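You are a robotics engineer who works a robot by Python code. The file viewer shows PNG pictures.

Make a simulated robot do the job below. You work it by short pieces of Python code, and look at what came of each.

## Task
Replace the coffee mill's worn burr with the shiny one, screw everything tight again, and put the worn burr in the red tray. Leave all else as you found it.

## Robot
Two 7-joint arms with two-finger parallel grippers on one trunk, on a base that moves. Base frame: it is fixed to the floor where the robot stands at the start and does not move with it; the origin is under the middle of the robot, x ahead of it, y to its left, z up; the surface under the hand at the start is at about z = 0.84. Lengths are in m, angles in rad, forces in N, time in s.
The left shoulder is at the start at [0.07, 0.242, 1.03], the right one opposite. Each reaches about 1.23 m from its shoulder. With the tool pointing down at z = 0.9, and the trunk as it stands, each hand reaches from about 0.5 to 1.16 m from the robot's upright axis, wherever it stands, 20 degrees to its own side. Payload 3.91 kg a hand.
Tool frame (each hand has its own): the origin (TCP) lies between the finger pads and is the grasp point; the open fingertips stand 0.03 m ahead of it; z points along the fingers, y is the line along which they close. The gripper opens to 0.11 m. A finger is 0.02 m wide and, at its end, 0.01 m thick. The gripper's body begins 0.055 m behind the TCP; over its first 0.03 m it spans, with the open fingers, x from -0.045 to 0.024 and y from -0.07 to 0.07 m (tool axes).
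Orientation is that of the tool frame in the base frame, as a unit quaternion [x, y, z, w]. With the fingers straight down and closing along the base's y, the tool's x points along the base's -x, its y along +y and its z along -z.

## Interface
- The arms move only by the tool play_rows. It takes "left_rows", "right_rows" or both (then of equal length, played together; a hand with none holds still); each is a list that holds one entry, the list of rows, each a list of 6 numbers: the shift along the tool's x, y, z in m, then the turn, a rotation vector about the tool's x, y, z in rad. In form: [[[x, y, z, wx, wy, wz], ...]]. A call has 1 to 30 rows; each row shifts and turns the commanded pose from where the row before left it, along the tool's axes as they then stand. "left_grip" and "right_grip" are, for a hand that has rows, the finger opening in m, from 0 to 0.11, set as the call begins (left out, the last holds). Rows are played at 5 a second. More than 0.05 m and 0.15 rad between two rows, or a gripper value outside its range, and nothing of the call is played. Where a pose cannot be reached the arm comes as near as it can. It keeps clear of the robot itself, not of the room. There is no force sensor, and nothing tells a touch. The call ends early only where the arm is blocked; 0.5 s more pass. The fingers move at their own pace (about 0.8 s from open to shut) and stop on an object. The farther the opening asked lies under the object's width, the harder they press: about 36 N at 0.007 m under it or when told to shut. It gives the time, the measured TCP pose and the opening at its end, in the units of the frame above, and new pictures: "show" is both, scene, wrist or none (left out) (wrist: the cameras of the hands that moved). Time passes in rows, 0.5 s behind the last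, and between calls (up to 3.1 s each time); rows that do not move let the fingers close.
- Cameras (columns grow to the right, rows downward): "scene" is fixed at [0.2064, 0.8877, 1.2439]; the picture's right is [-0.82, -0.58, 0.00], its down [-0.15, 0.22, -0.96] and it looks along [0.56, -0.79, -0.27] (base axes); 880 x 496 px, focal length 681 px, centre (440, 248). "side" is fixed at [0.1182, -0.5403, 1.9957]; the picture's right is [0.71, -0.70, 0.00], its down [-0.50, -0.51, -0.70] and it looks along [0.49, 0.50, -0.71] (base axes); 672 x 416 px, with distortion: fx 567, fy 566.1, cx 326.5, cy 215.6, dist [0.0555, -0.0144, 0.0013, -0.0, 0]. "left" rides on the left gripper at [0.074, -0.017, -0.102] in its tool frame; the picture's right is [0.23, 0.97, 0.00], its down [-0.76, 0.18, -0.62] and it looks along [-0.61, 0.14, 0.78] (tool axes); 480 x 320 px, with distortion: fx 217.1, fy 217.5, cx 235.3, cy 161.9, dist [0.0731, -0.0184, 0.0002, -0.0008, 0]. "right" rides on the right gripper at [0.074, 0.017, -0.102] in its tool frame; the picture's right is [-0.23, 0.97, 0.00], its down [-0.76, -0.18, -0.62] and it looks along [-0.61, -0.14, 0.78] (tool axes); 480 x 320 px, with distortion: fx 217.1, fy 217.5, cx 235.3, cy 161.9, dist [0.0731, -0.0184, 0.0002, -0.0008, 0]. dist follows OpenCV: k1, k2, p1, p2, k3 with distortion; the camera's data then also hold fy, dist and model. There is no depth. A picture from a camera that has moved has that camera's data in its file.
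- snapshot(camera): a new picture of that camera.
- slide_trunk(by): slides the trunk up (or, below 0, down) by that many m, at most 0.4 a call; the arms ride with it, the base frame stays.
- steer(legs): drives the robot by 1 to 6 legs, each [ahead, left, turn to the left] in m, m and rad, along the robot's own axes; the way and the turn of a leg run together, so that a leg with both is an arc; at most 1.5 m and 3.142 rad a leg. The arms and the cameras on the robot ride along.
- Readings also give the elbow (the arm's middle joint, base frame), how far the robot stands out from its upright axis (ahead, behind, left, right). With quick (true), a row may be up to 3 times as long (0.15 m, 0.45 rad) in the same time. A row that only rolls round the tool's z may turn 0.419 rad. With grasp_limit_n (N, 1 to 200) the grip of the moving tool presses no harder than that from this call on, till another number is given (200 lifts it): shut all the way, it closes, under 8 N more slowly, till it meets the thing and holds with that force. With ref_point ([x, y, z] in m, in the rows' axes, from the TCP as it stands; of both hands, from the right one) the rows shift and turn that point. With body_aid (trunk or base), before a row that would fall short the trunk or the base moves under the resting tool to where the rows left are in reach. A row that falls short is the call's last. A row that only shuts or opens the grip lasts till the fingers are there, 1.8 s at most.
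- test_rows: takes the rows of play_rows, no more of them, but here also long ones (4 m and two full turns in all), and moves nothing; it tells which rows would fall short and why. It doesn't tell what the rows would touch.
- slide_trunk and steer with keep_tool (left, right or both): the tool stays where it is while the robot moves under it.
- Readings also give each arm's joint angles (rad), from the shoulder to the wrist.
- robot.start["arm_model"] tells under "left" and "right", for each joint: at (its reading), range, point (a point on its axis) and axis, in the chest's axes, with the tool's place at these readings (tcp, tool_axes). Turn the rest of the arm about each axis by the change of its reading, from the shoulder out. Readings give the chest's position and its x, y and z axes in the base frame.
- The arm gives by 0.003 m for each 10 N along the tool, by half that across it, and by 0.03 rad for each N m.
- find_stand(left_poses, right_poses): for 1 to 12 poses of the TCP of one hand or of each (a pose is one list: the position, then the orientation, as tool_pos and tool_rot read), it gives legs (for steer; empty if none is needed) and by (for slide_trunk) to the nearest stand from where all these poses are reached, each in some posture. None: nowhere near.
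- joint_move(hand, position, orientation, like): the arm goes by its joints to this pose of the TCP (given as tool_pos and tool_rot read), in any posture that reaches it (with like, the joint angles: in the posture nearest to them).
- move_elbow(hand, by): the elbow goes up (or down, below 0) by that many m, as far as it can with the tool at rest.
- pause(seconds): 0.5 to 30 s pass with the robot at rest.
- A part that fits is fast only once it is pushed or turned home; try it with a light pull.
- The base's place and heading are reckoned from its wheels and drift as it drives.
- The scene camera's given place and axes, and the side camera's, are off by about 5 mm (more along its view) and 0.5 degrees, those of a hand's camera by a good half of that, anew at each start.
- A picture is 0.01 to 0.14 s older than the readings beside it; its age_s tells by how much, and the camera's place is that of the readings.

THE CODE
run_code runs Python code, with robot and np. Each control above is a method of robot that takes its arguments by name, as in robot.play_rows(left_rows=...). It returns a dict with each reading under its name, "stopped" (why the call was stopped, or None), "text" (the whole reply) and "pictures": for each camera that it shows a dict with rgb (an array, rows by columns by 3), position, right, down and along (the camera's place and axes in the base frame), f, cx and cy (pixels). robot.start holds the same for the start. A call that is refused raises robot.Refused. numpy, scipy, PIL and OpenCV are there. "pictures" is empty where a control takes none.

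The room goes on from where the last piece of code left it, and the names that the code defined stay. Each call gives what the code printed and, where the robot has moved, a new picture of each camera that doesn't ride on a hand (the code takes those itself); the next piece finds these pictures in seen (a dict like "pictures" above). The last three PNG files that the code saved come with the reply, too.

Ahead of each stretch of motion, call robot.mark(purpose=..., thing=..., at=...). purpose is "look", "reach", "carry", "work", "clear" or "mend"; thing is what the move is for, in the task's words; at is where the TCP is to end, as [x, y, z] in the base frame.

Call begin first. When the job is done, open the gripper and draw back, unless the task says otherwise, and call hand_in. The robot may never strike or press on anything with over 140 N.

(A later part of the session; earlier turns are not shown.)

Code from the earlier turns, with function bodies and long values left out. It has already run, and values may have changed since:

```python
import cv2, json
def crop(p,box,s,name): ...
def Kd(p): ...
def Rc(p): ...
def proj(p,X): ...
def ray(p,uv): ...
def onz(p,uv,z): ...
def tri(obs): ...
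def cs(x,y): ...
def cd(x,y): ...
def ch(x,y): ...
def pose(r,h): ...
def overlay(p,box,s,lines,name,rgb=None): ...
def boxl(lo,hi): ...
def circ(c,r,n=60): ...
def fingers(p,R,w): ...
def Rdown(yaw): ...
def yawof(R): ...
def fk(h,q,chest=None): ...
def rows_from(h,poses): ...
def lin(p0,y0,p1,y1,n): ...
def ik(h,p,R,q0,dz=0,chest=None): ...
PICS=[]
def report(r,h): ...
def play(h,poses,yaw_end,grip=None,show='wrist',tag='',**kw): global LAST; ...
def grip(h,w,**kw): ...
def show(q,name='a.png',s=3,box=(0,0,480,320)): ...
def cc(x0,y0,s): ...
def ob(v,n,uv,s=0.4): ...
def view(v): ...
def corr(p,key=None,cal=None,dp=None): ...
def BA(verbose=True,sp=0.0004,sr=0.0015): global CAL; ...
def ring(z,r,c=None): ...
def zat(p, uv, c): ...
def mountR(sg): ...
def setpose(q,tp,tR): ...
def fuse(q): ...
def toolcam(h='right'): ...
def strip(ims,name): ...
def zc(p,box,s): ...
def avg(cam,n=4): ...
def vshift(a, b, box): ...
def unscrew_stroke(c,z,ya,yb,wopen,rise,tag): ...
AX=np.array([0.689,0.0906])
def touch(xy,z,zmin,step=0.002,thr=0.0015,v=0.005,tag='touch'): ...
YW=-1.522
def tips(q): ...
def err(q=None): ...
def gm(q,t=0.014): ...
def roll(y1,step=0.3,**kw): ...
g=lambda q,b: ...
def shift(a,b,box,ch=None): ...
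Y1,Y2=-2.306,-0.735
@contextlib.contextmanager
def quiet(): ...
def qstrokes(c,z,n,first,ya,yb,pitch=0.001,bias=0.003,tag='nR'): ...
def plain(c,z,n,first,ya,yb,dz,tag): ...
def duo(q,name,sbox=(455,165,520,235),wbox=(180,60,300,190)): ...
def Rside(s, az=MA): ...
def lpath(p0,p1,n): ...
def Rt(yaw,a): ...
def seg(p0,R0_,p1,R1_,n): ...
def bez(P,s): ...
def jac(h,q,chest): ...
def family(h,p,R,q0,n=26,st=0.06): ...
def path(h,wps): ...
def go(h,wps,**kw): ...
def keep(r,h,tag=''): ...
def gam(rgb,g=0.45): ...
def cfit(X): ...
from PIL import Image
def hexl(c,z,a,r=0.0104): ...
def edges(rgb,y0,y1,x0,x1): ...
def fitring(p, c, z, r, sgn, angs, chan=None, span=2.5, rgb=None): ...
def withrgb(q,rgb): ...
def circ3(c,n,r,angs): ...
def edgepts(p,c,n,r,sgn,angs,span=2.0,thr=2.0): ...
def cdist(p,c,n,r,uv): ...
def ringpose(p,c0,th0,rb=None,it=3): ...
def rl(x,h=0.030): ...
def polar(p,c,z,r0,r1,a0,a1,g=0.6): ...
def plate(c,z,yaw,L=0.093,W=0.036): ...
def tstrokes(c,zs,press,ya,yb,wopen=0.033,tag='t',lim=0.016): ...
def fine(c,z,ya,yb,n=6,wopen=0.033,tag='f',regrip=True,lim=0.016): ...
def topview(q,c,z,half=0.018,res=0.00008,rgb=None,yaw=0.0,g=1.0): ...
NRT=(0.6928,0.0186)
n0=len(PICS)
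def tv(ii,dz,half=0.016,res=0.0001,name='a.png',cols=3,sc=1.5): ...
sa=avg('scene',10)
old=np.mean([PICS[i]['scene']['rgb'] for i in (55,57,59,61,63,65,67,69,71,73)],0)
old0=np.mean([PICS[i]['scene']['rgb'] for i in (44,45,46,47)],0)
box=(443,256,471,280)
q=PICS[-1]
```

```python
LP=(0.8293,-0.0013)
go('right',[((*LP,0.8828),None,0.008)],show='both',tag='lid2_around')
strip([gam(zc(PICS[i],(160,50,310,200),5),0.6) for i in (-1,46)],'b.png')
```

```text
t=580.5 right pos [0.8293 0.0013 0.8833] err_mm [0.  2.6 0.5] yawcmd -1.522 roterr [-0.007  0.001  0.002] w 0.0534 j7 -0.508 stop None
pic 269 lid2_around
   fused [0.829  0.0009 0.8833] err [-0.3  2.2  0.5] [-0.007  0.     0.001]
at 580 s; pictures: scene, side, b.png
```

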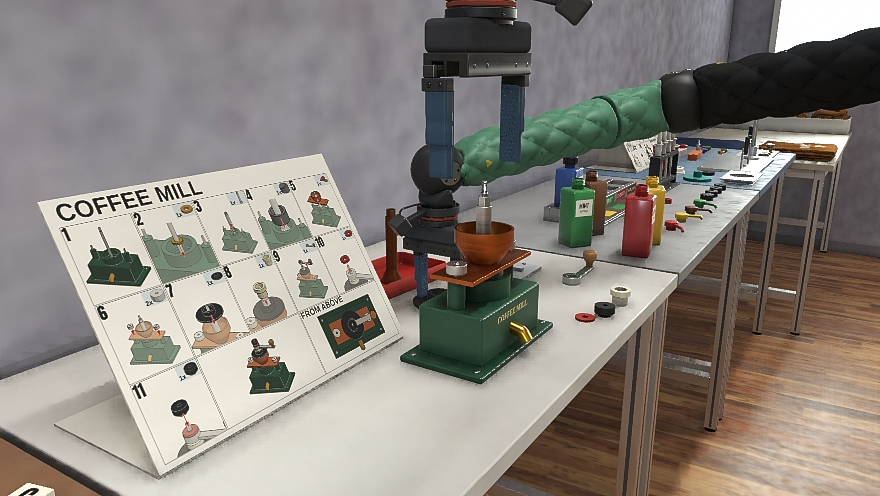

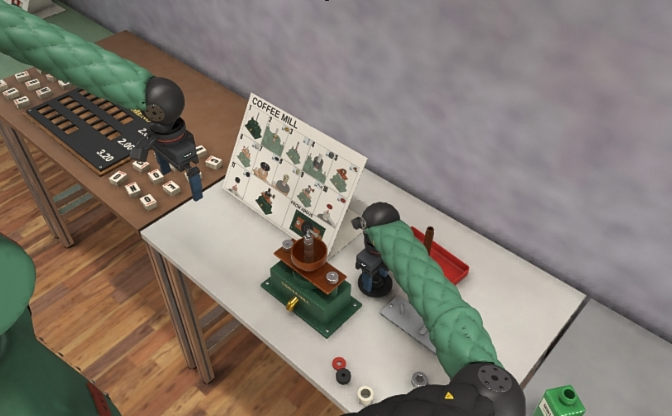

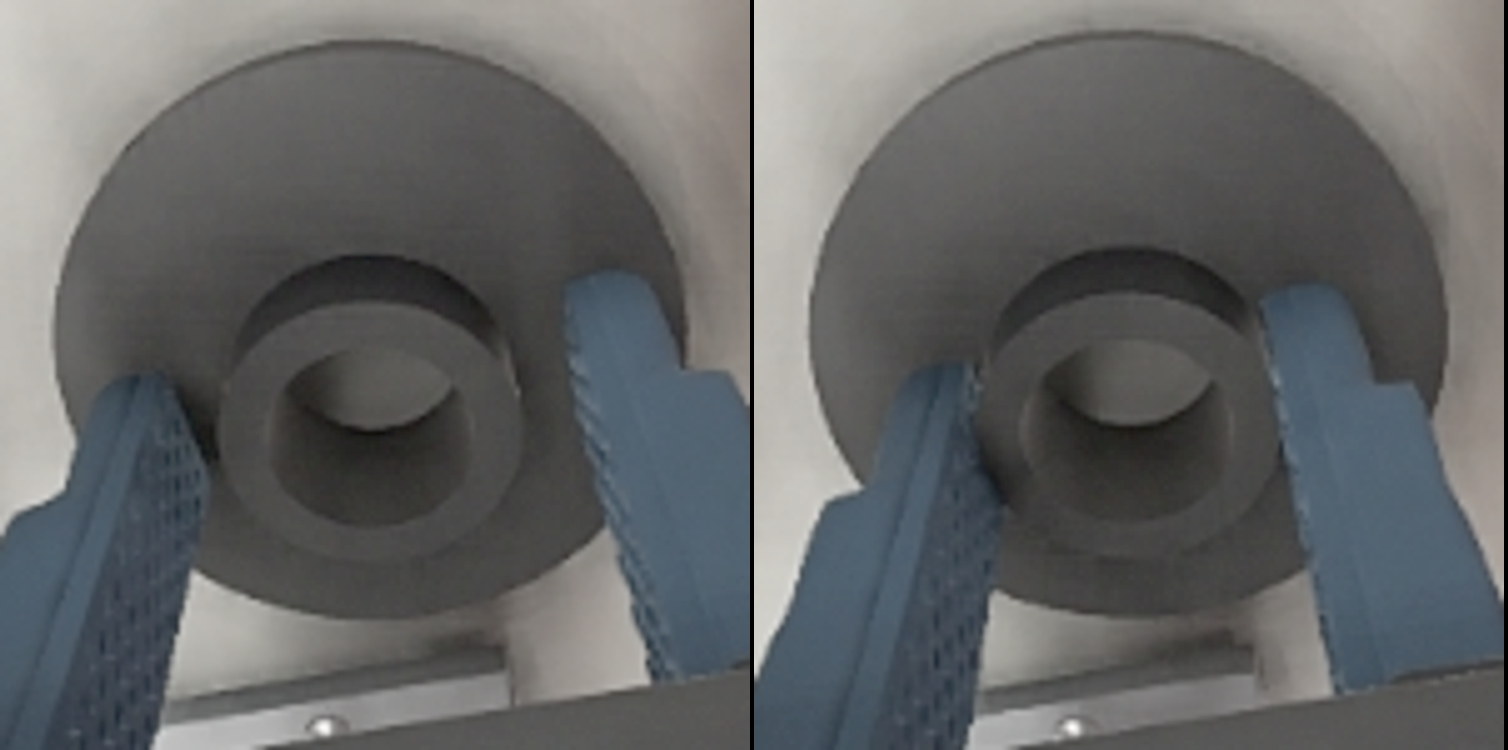

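```python
grip('right',0.0,show='both',tag='lid2_grip',grasp_limit_n=25);iL2=len(PICS)-1
robot.mark(purpose='carry',thing='lid onto the hopper',at=[0.689,0.0915,1.052])
LX=np.array([0.6893,0.0905])
go('right',[((*LP,0.90),None,0.009),((0.825,0.003,1.0),None),((0.80,0.02,1.10),None),((0.745,0.058,1.143),None),((*LX,1.143),None,0.02),((*LX,1.125),None,0.01),((*LX,1.10),None,0.008)],show='both',tag='lid2_over')
strip([gam(zc(PICS[i],(160,50,310,200),3.5),0.7) for i in (iL2,-1,44)],'a.png')
q=PICS[-1];overlay(corr(q),(160,50,310,200),6,[ring(q['tp'][2]-0.0185,0.0195),ring(q['tp'][2]-0.0185,0.0135),ring(1.081,0.004)],'b.png',gam(q['rgb'],0.6))
```

```text
t=581.2 right pos [0.8291 0.0012 0.8828] err_mm [-0.2  2.5  0. ] yawcmd -1.522 roterr [-0.004 -0.004  0.001] w 0.0394 j7 -0.504 stop None
pic 270 lid2_grip
   fused [0.8291 0.0016 0.8823] err [-0.2  2.9 -0.5] [-0.003 -0.005  0.   ]
t=585.8 right pos [0.6883 0.0932 1.0991] err_mm [-1.   2.7 -0.9] yawcmd -1.522 roterr [-0.004 -0.004  0.001] w 0.0393 j7 -0.155 stop None
pic 271 lid2_over
   fused [0.6883 0.0928 1.0997] err [-1.   2.3 -0.3] [-0.004 -0.004  0.001]
at 586 s; pictures: scene, side, a.png, b.png
```

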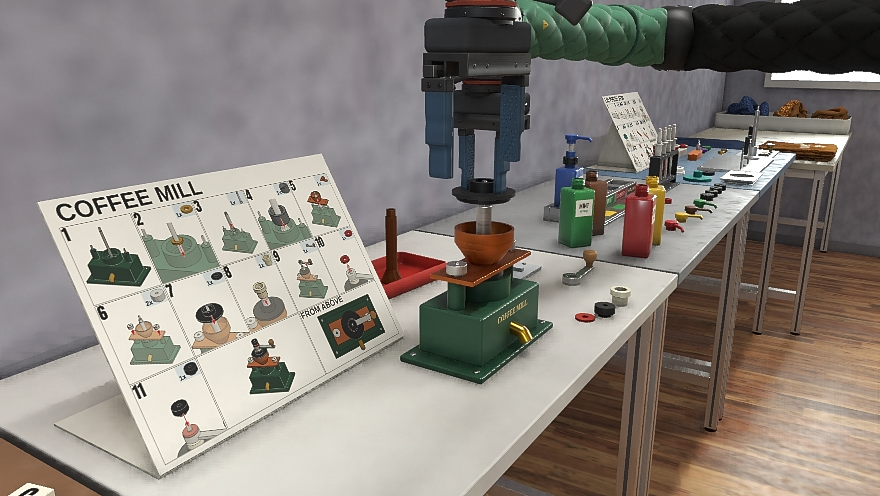

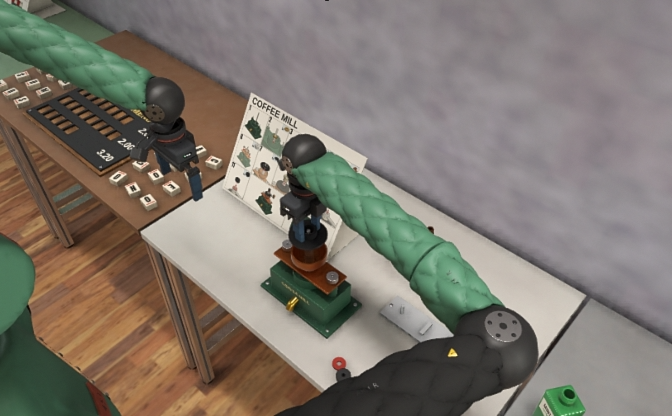

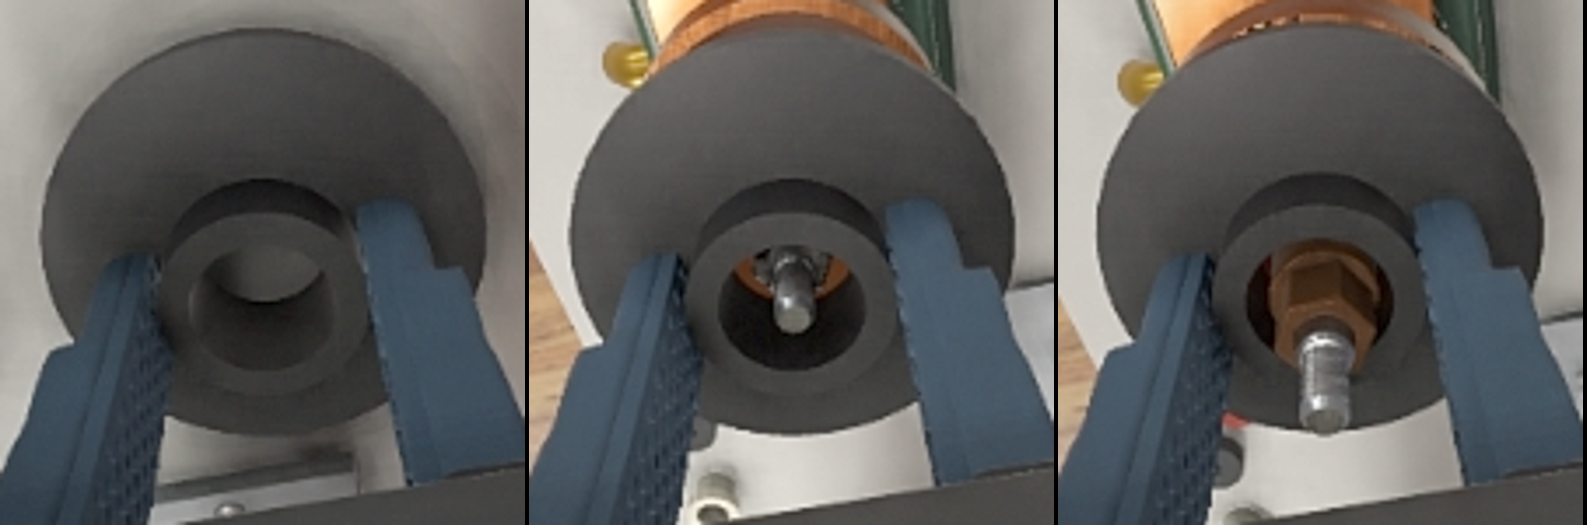

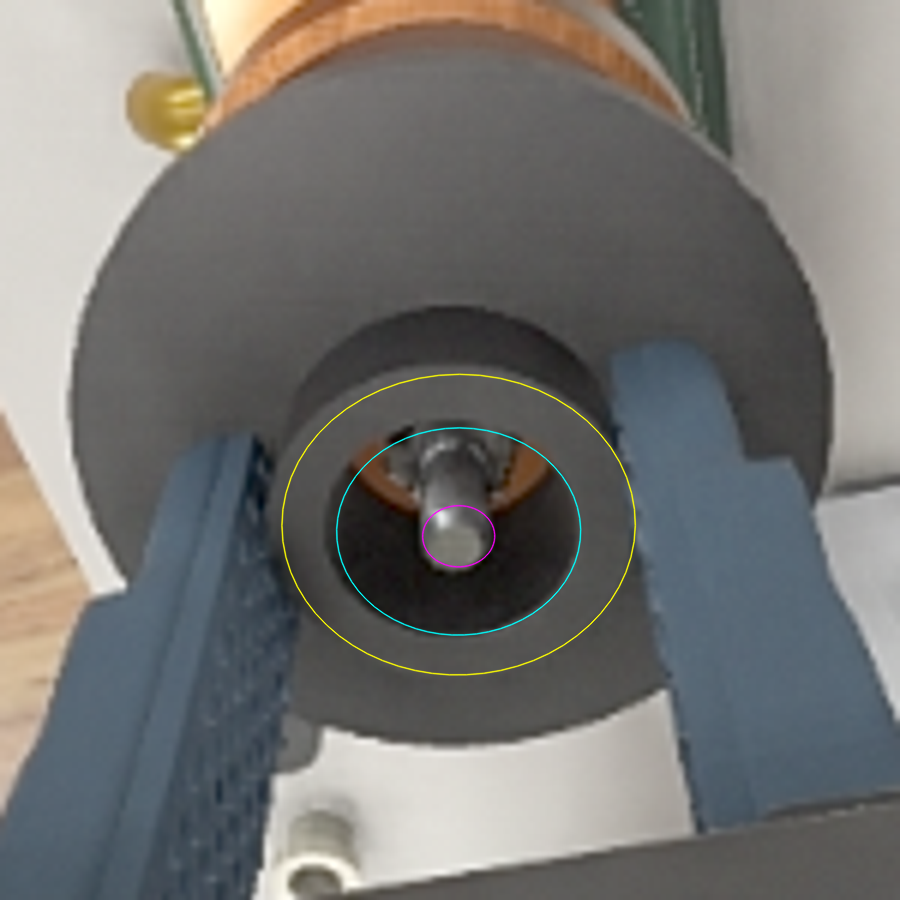

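```python
LX=np.array([0.6893,0.0893])
go('right',[((*LX,1.065),None,0.01),((*LX,1.0535),None,0.004)],show='both',tag='lid2_in1')
if err()[2]<0.0016:
    go('right',[((*LX,1.0485),None,0.003)],show='both',tag='lid2_seat')
sa=avg('scene',6)
strip([gam(zc(PICS[i],(160,40,310,200),4.5),0.7) for i in (-1,43)],'a.png')
strip([zc(p,(445,185,525,265),9.5) for p in (sa,PICS[43]['scene'])],'b.png')
```

```text
t=587.5 right pos [0.6898 0.0906 1.0522] err_mm [ 0.5  1.3 -1.3] yawcmd -1.522 roterr [-0.004 -0.004  0.001] w 0.0393 j7 -0.157 stop None
pic 272 lid2_in1
   fused [0.6896 0.0913 1.0529] err [ 0.3  2.  -0.6] [-0.004 -0.004  0.   ]
t=588.1 right pos [0.6893 0.0917 1.0504] err_mm [0.  2.4 1.9] yawcmd -1.522 roterr [-0.004 -0.002  0.001] w 0.0393 j7 -0.161 stop None
pic 273 lid2_seat
   fused [0.6896 0.0918 1.0513] err [0.3 2.5 2.8] [-0.004 -0.002  0.001]
at 588 s; pictures: scene, side, a.png, b.png
```

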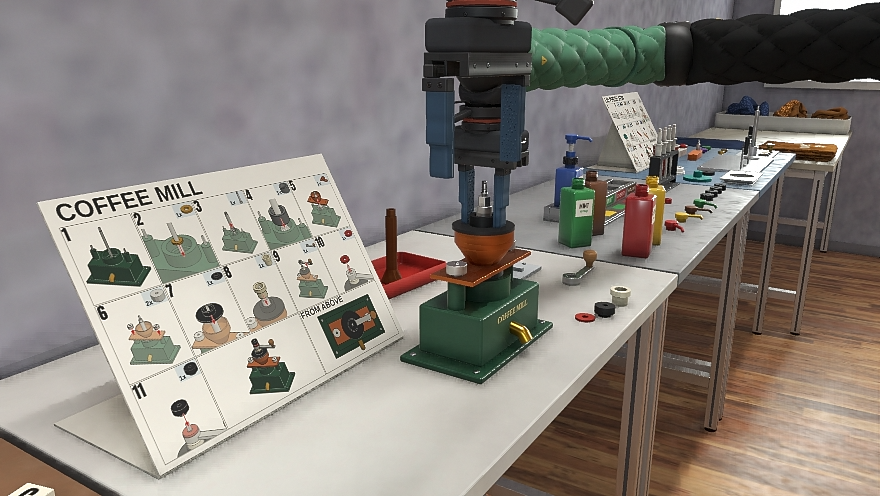

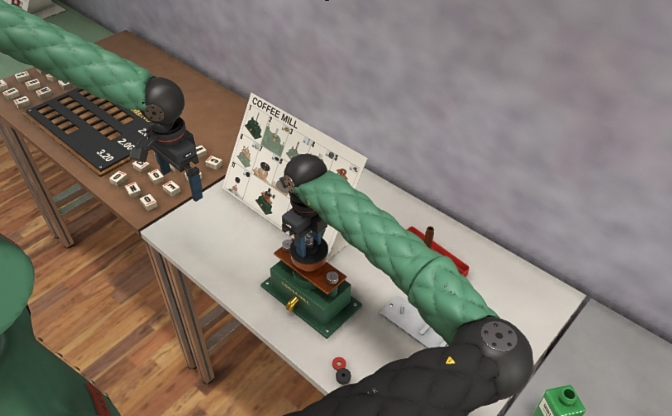

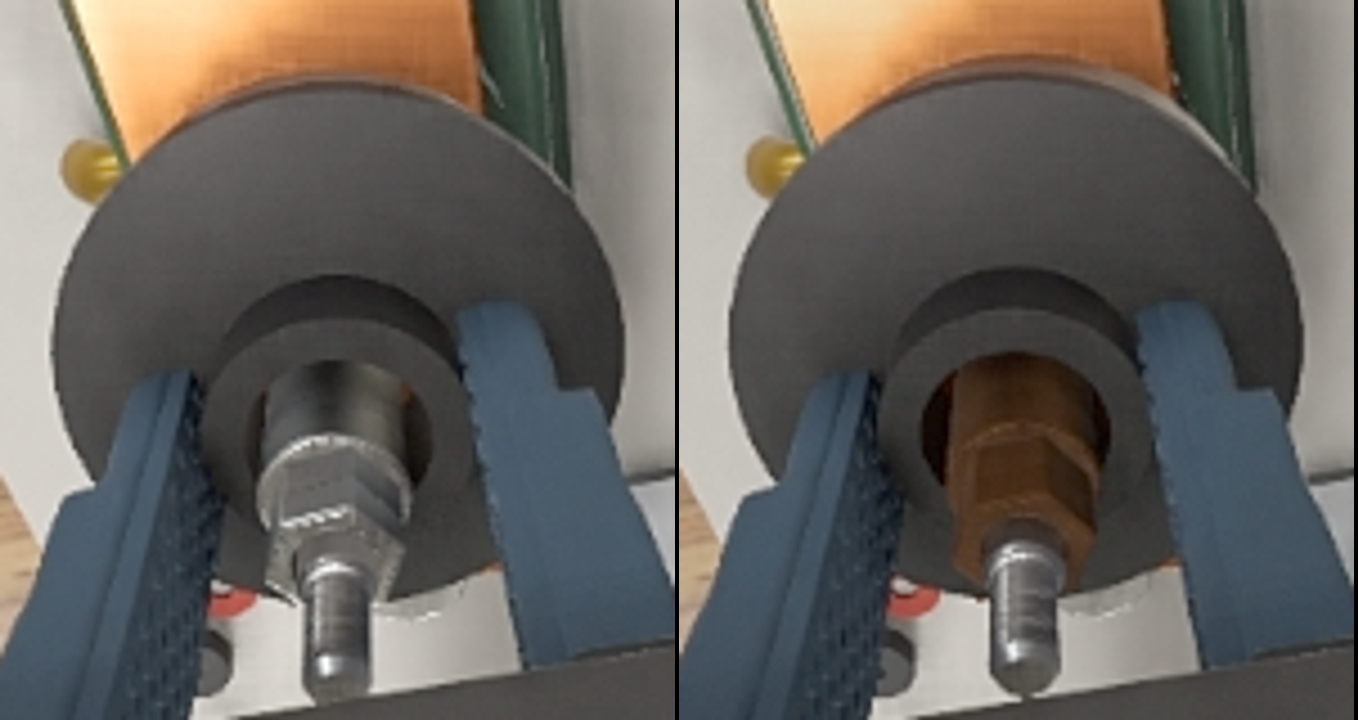

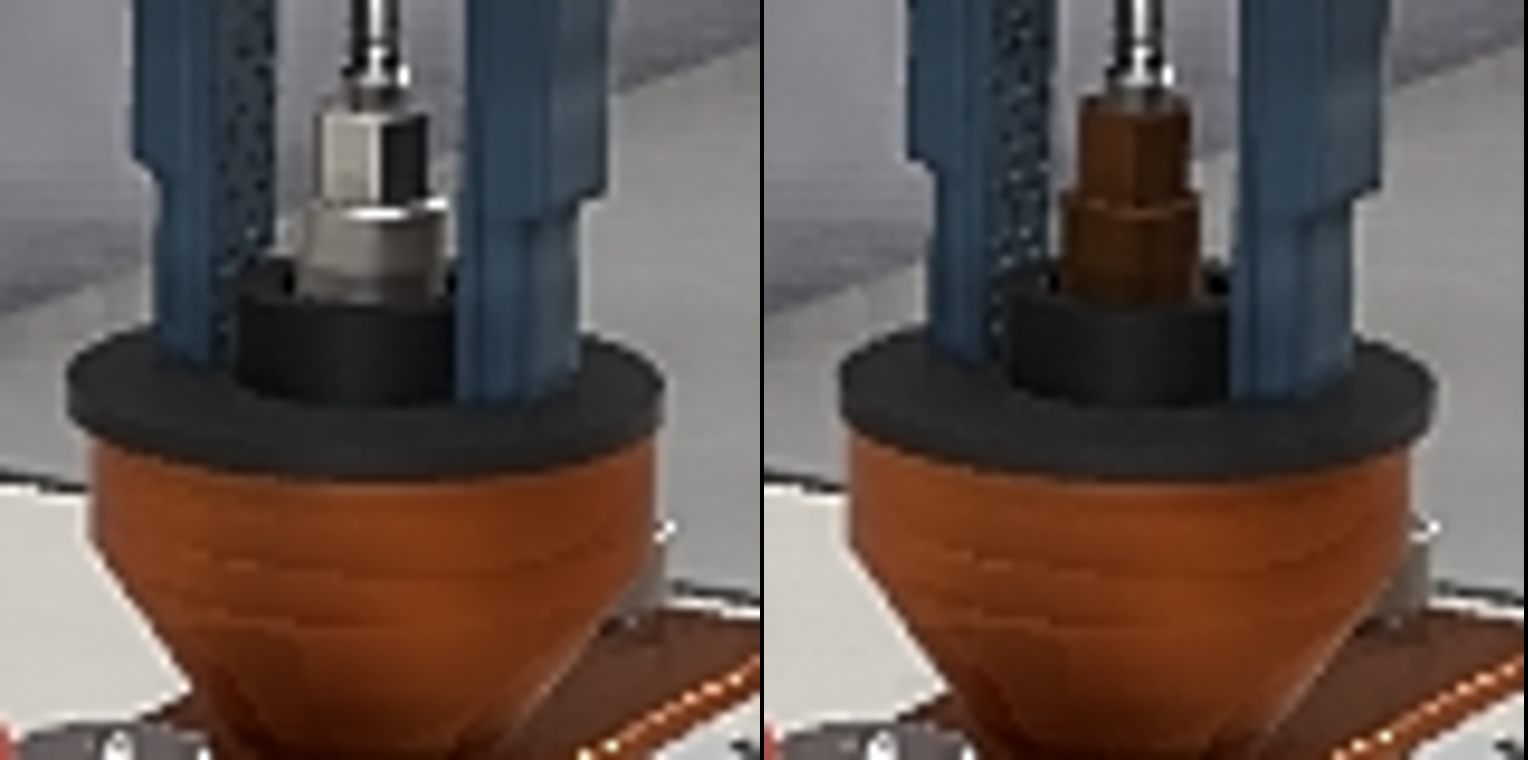

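```python
strip([zc(PICS[37]['scene'],(465,140,505,190),15),zc(PICS[36]['scene'],(465,190,505,240),15)],'a.png')
strip([zc(PICS[i],(185,80,290,200),4.5) for i in (35,37,40)],'b.png')
ra=avg('right',8);q=PICS[-1];c=withrgb(q,ra['rgb'])
zt=q['tp'][2]-0.019
overlay(c,(200,100,275,200),9,[ring(zt,0.014),ring(1.0465,0.0105),ring(1.081,0.004),ring(zt,0.0105),hexl(AX,1.0605,3,0.0092)],'c.png',gam(ra['rgb'],0.6))
```

```text
at 588 s; pictures: a.png, b.png, c.png
```

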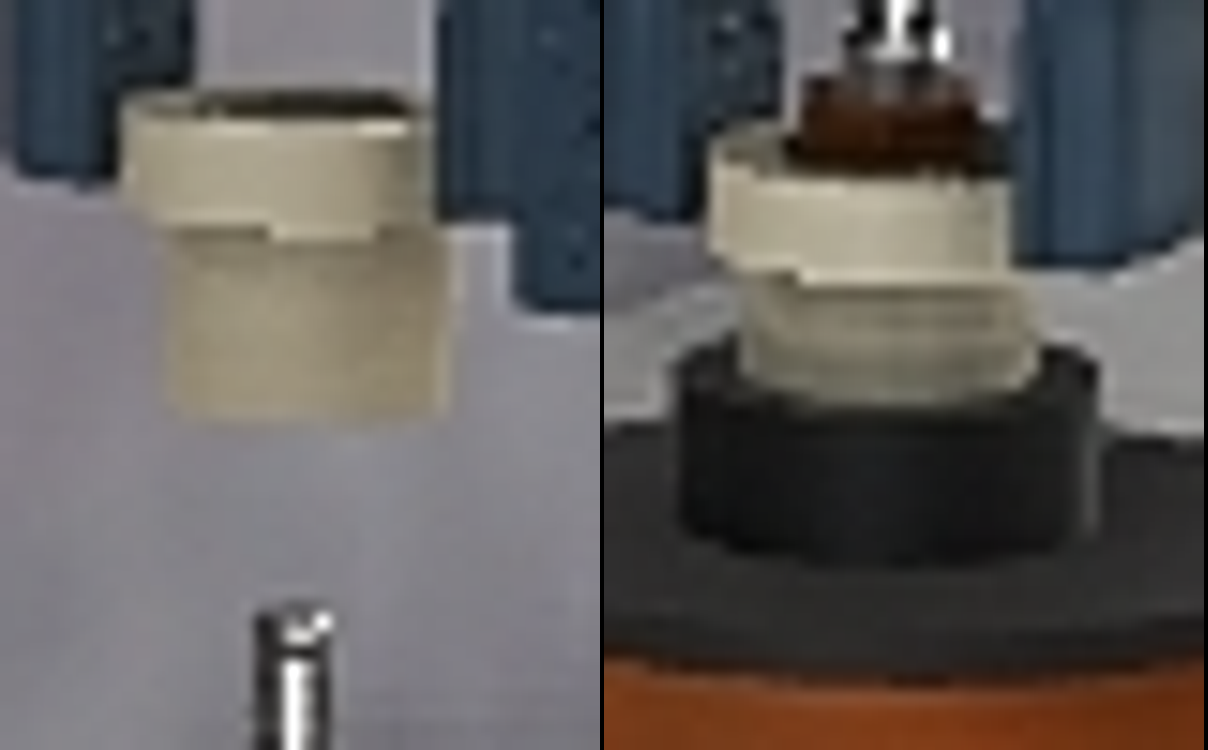

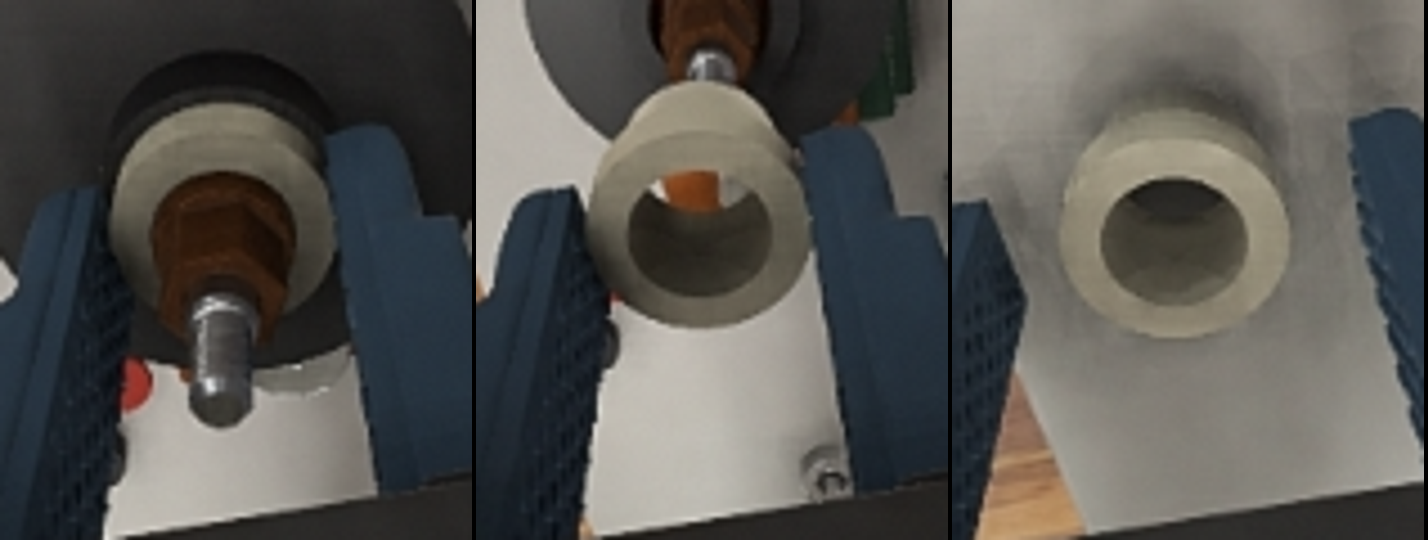

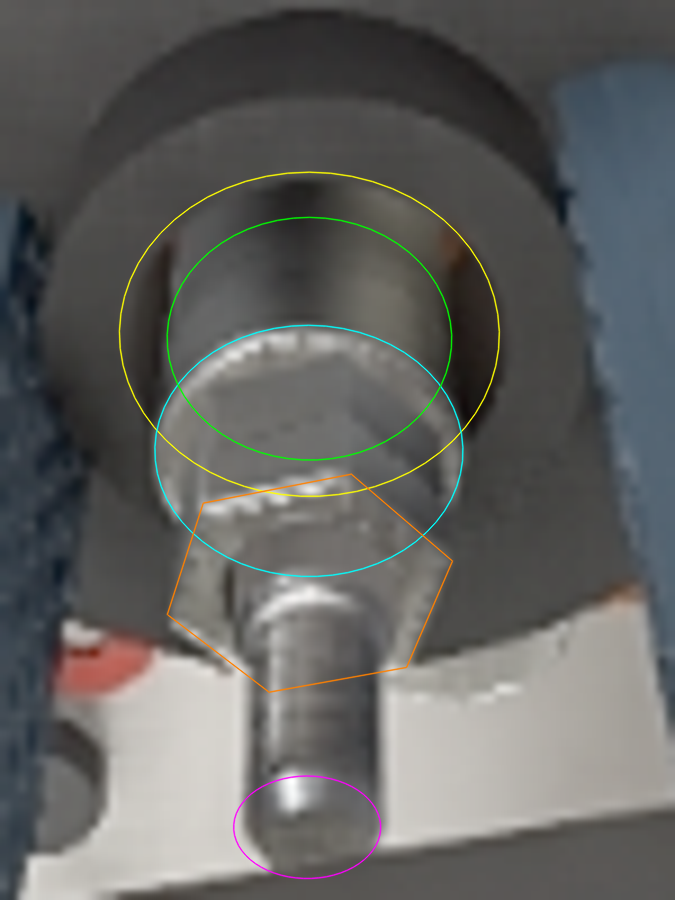

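```python
robot.mark(purpose='clear',thing='lid',at=[0.689,0.05,1.085])
go('right',[((0.6893,0.0898,1.0508),None)],show=None)
grip('right',0.052,show='both',tag='lid2_open')
go('right',[((0.6893,0.0898,1.074),None,0.012),((0.689,0.055,1.088),None,0.02)],show='both',tag='lid2_left')
robot.mark(purpose='reach',thing='bushing',at=[0.5845,-0.19,0.889])
go('right',[((0.68,0.0,1.085),None),((0.62,-0.12,1.04),None),((0.5848,-0.188,0.97),None),((0.5848,-0.1905,0.915),None,0.02)],grip=0.048,show='both',tag='bush2_hover')
q=PICS[-1];overlay(corr(q),(180,70,300,180),7,[ring(0.867,0.0165,(0.5848,-0.1902)),ring(0.867,0.011,(0.5848,-0.1902))]+tips(q),'a.png')
q=PICS[-2];overlay(corr(q),(180,0,300,120),7,[ring(1.0322,0.014),ring(1.0465,0.0105),ring(1.081,0.004)],'b.png',gam(q['rgb'],0.6))
```

```text
t=588.5 right pos [0.6892 0.0917 1.0504] err_mm [-0.1  1.9 -0.4] yawcmd -1.522 roterr [-0.004 -0.002  0.001] w 0.0393 j7 -0.161 stop None
t=589.3 right pos [0.6894 0.0919 1.0503] err_mm [ 0.1  2.1 -0.5] yawcmd -1.522 roterr [-0.004  0.001  0.002] w 0.0519 j7 -0.161 stop None
pic 274 lid2_open
   fused [0.6897 0.092  1.0513] err [0.4 2.2 0.5] [-0.004  0.001  0.002]
t=591.2 right pos [0.6875 0.056  1.0872] err_mm [-1.5  1.  -0.8] yawcmd -1.522 roterr [-0.004 -0.002  0.002] w 0.0521 j7 -0.178 stop None
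pic 275 lid2_left
   fused [0.6878 0.056  1.0877] err [-1.2  1.  -0.3] [-0.004 -0.002  0.002]
t=594.8 right pos [ 0.5852 -0.1892  0.9172] err_mm [0.4 1.3 2.2] yawcmd -1.522 roterr [-0.008 -0.     0.002] w 0.0482 j7 -0.312 stop None
pic 276 bush2_hover
   fused [ 0.5846 -0.189   0.9167] err [-0.2  1.5  1.7] [-0.007 -0.     0.002]
at 595 s; pictures: scene, side, a.png, b.png
```

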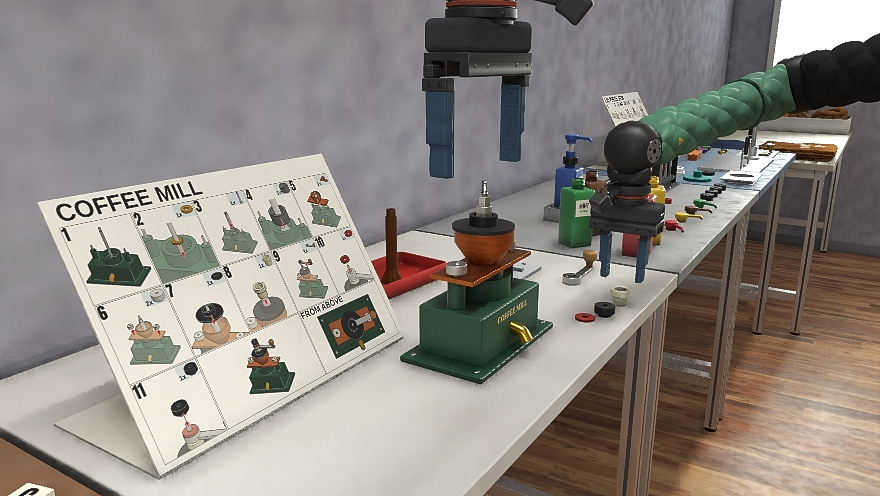

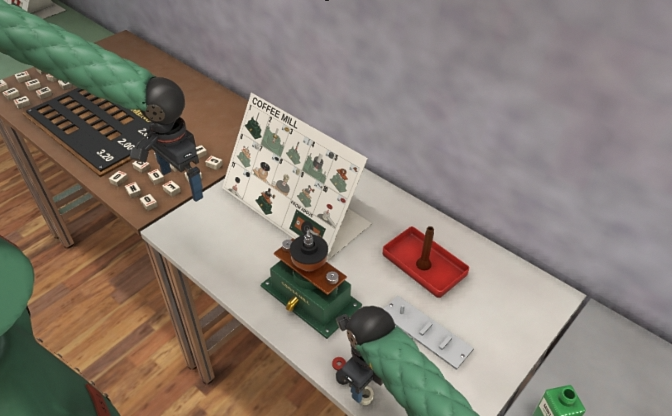

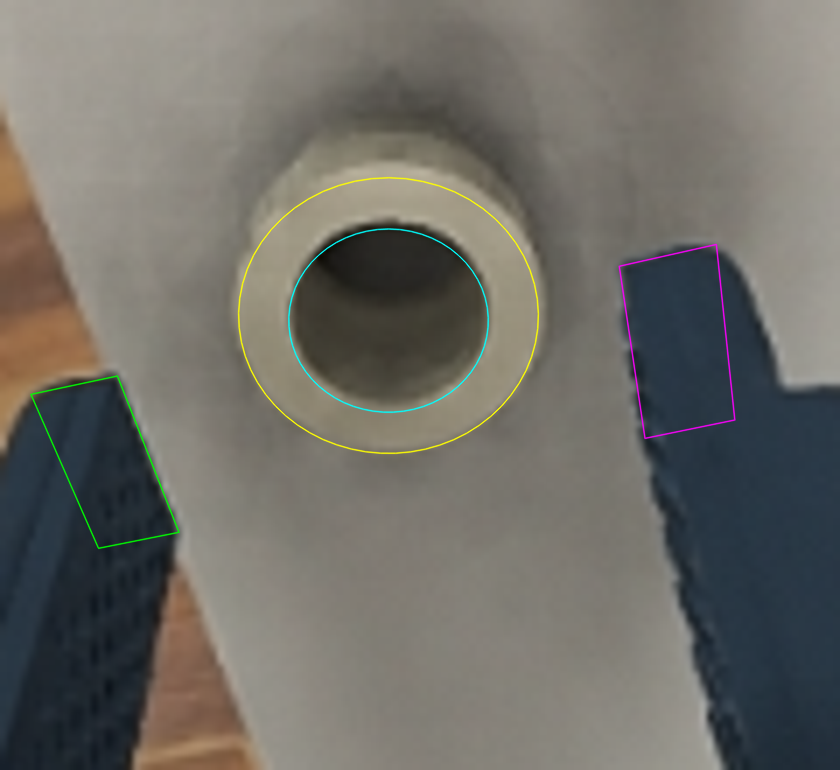

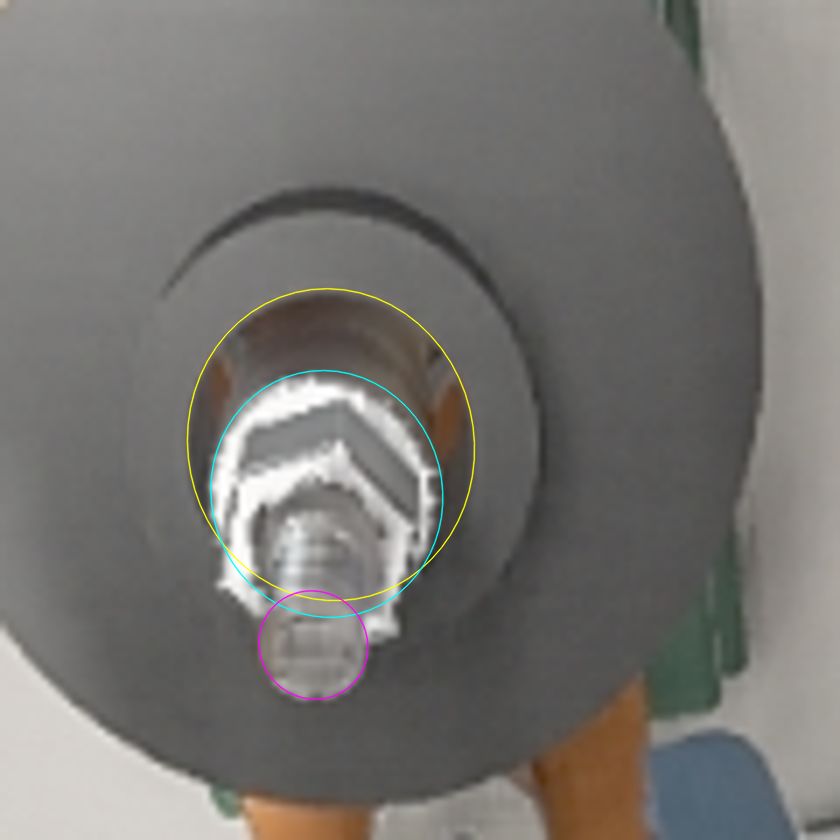

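```python
BP=(0.5850,-0.1908)
go('right',[((*BP,0.8885),None,0.01)],show='both',tag='bush2_around')
strip([zc(PICS[i],(185,80,290,180),7) for i in (-1,39)],'b.png')
```

```text
t=595.8 right pos [ 0.5846 -0.1899  0.8891] err_mm [-0.4  0.9  0.6] yawcmd -1.522 roterr [-0.008 -0.     0.002] w 0.0482 j7 -0.316 stop None
pic 277 bush2_around
   fused [ 0.5843 -0.1899  0.8889] err [-0.7  0.9  0.4] [-0.007  0.001  0.001]
at 596 s; pictures: scene, side, b.png
```

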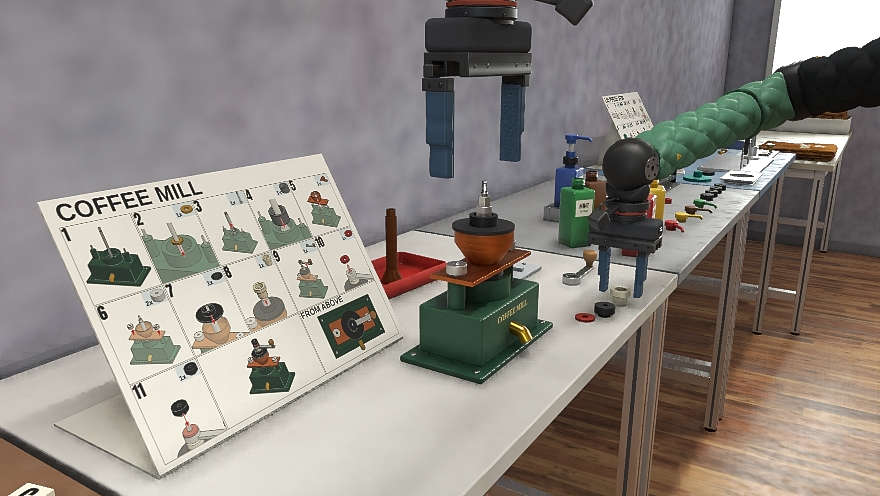

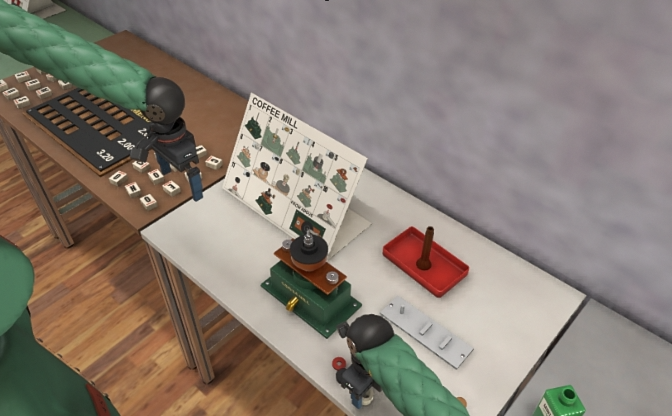

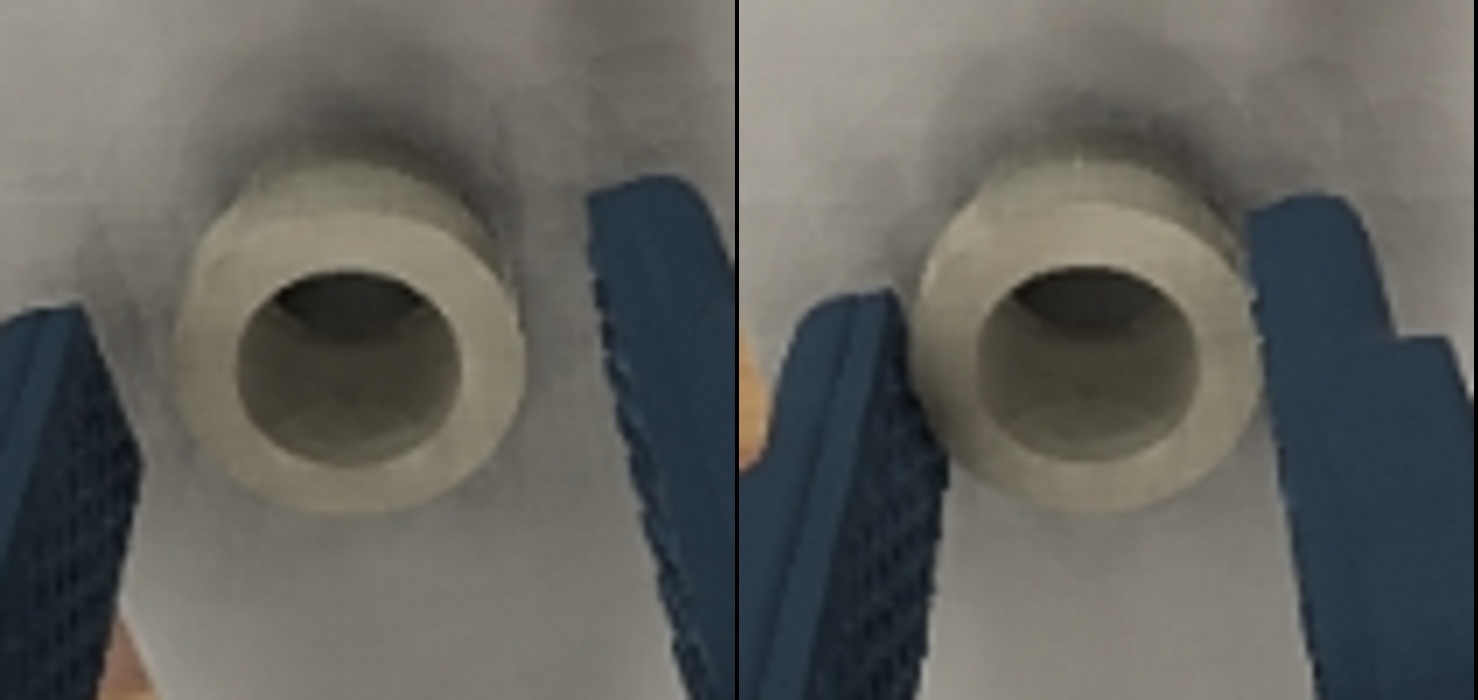

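```python
grip('right',0.0,show='both',tag='bush2_grip',grasp_limit_n=200);iB2=len(PICS)-1
robot.mark(purpose='carry',thing='bushing onto the burr tube',at=[0.689,0.091,1.066])
BX=np.array([0.6893,0.0897])
go('right',[((*BP,0.905),None,0.009),((0.588,-0.18,0.98),None),((0.625,-0.08,1.09),None),((0.67,0.04,1.148),None),((*BX,1.148),None,0.02),((*BX,1.113),None,0.01)],show='both',tag='bush2_over')
ra=avg('right',6);sa=avg('scene',6);q=PICS[-1];c=withrgb(q,ra['rgb'])
strip([zc(p,(185,80,290,180),5) for p in (PICS[iB2],ra,PICS[36])],'a.png')
strip([zc(sa,(460,165,510,225),14)],'b.png')
```

```text
t=596.8 right pos [ 0.5844 -0.1882  0.8881] err_mm [-0.6  2.6 -0.4] yawcmd -1.522 roterr [-0.009  0.003  0.002] w 0.0329 j7 -0.316 stop None
pic 278 bush2_grip
   fused [ 0.5848 -0.1887  0.8892] err [-0.2  2.1  0.7] [-0.007  0.002  0.002]
t=602.2 right pos [0.6907 0.091  1.1114] err_mm [ 1.4  1.3 -1.6] yawcmd -1.522 roterr [-0.004 -0.004  0.002] w 0.0329 j7 -0.159 stop None
pic 279 bush2_over
   fused [0.6903 0.0915 1.1121] err [ 1.   1.8 -0.9] [-0.004 -0.005  0.002]
at 602 s; pictures: scene, side, a.png, b.png
```

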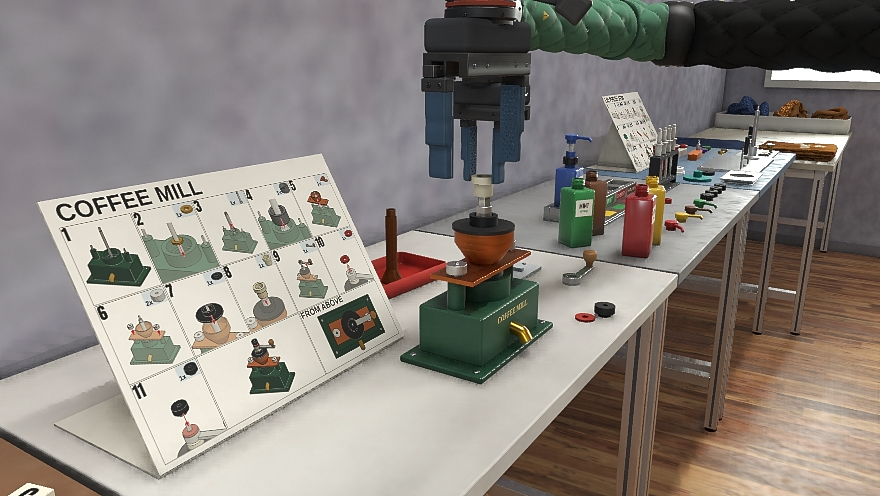

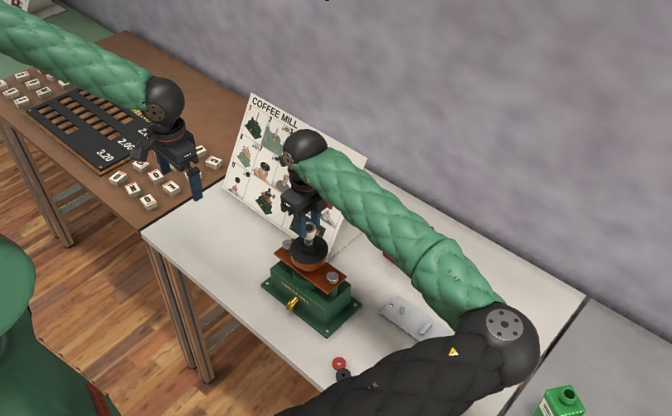

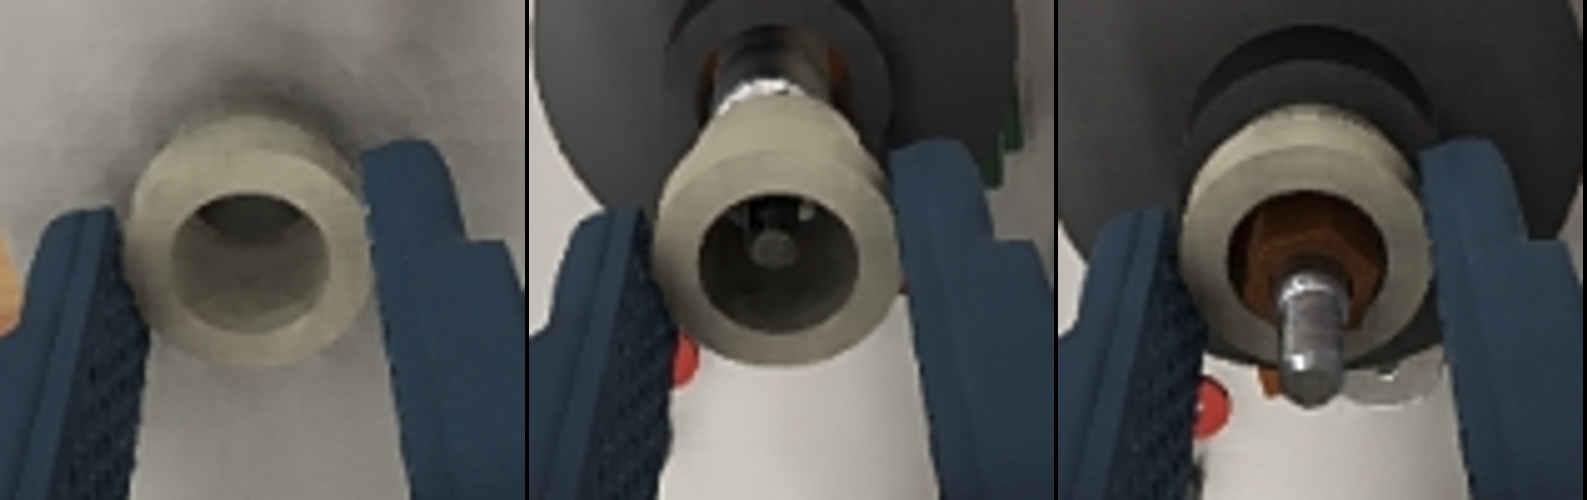

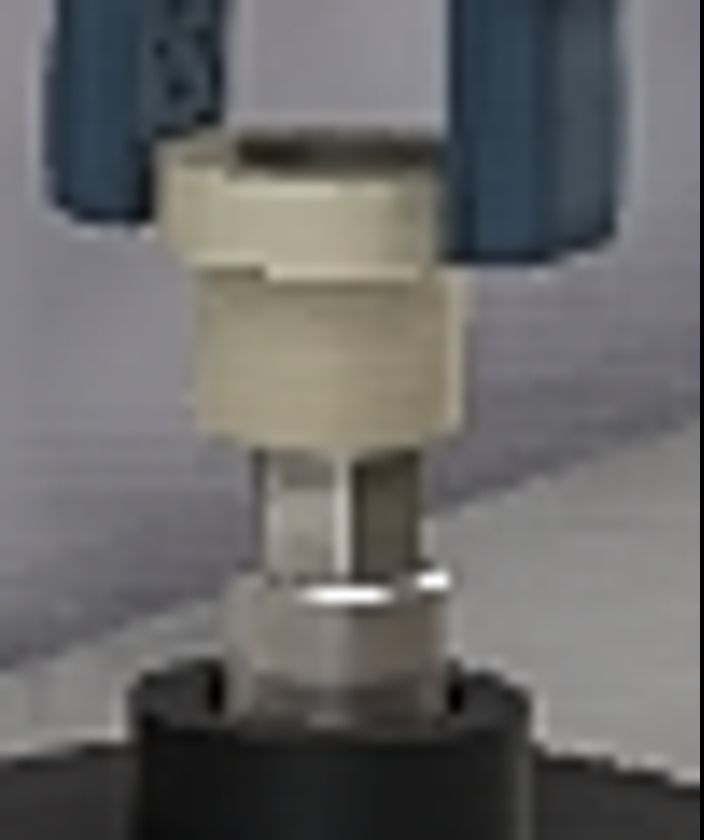

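```python
BX=np.array([0.6883,0.0893])
go('right',[((*BX,1.111),None),((*BX,1.0995),None,0.004)],show='both',tag='bush2_hex')
ra=avg('right',6);sa=avg('scene',6);q=PICS[-1];c=withrgb(q,ra['rgb'])
zt=q['tp'][2]-0.0205
overlay(c,(200,100,270,165),12,[ring(zt,0.011),ring(1.081,0.004)],'a.png',gam(ra['rgb'],0.6))
strip([zc(sa,(460,175,510,235),14)],'b.png')
```

```text
t=603.3 right pos [0.6901 0.0899 1.0988] err_mm [ 1.8  0.6 -0.7] yawcmd -1.522 roterr [-0.004 -0.004  0.002] w 0.0329 j7 -0.157 stop None
pic 280 bush2_hex
   fused [0.6897 0.0899 1.0988] err [ 1.4  0.6 -0.7] [-0.004 -0.003  0.001]
at 603 s; pictures: scene, side, a.png, b.png
```

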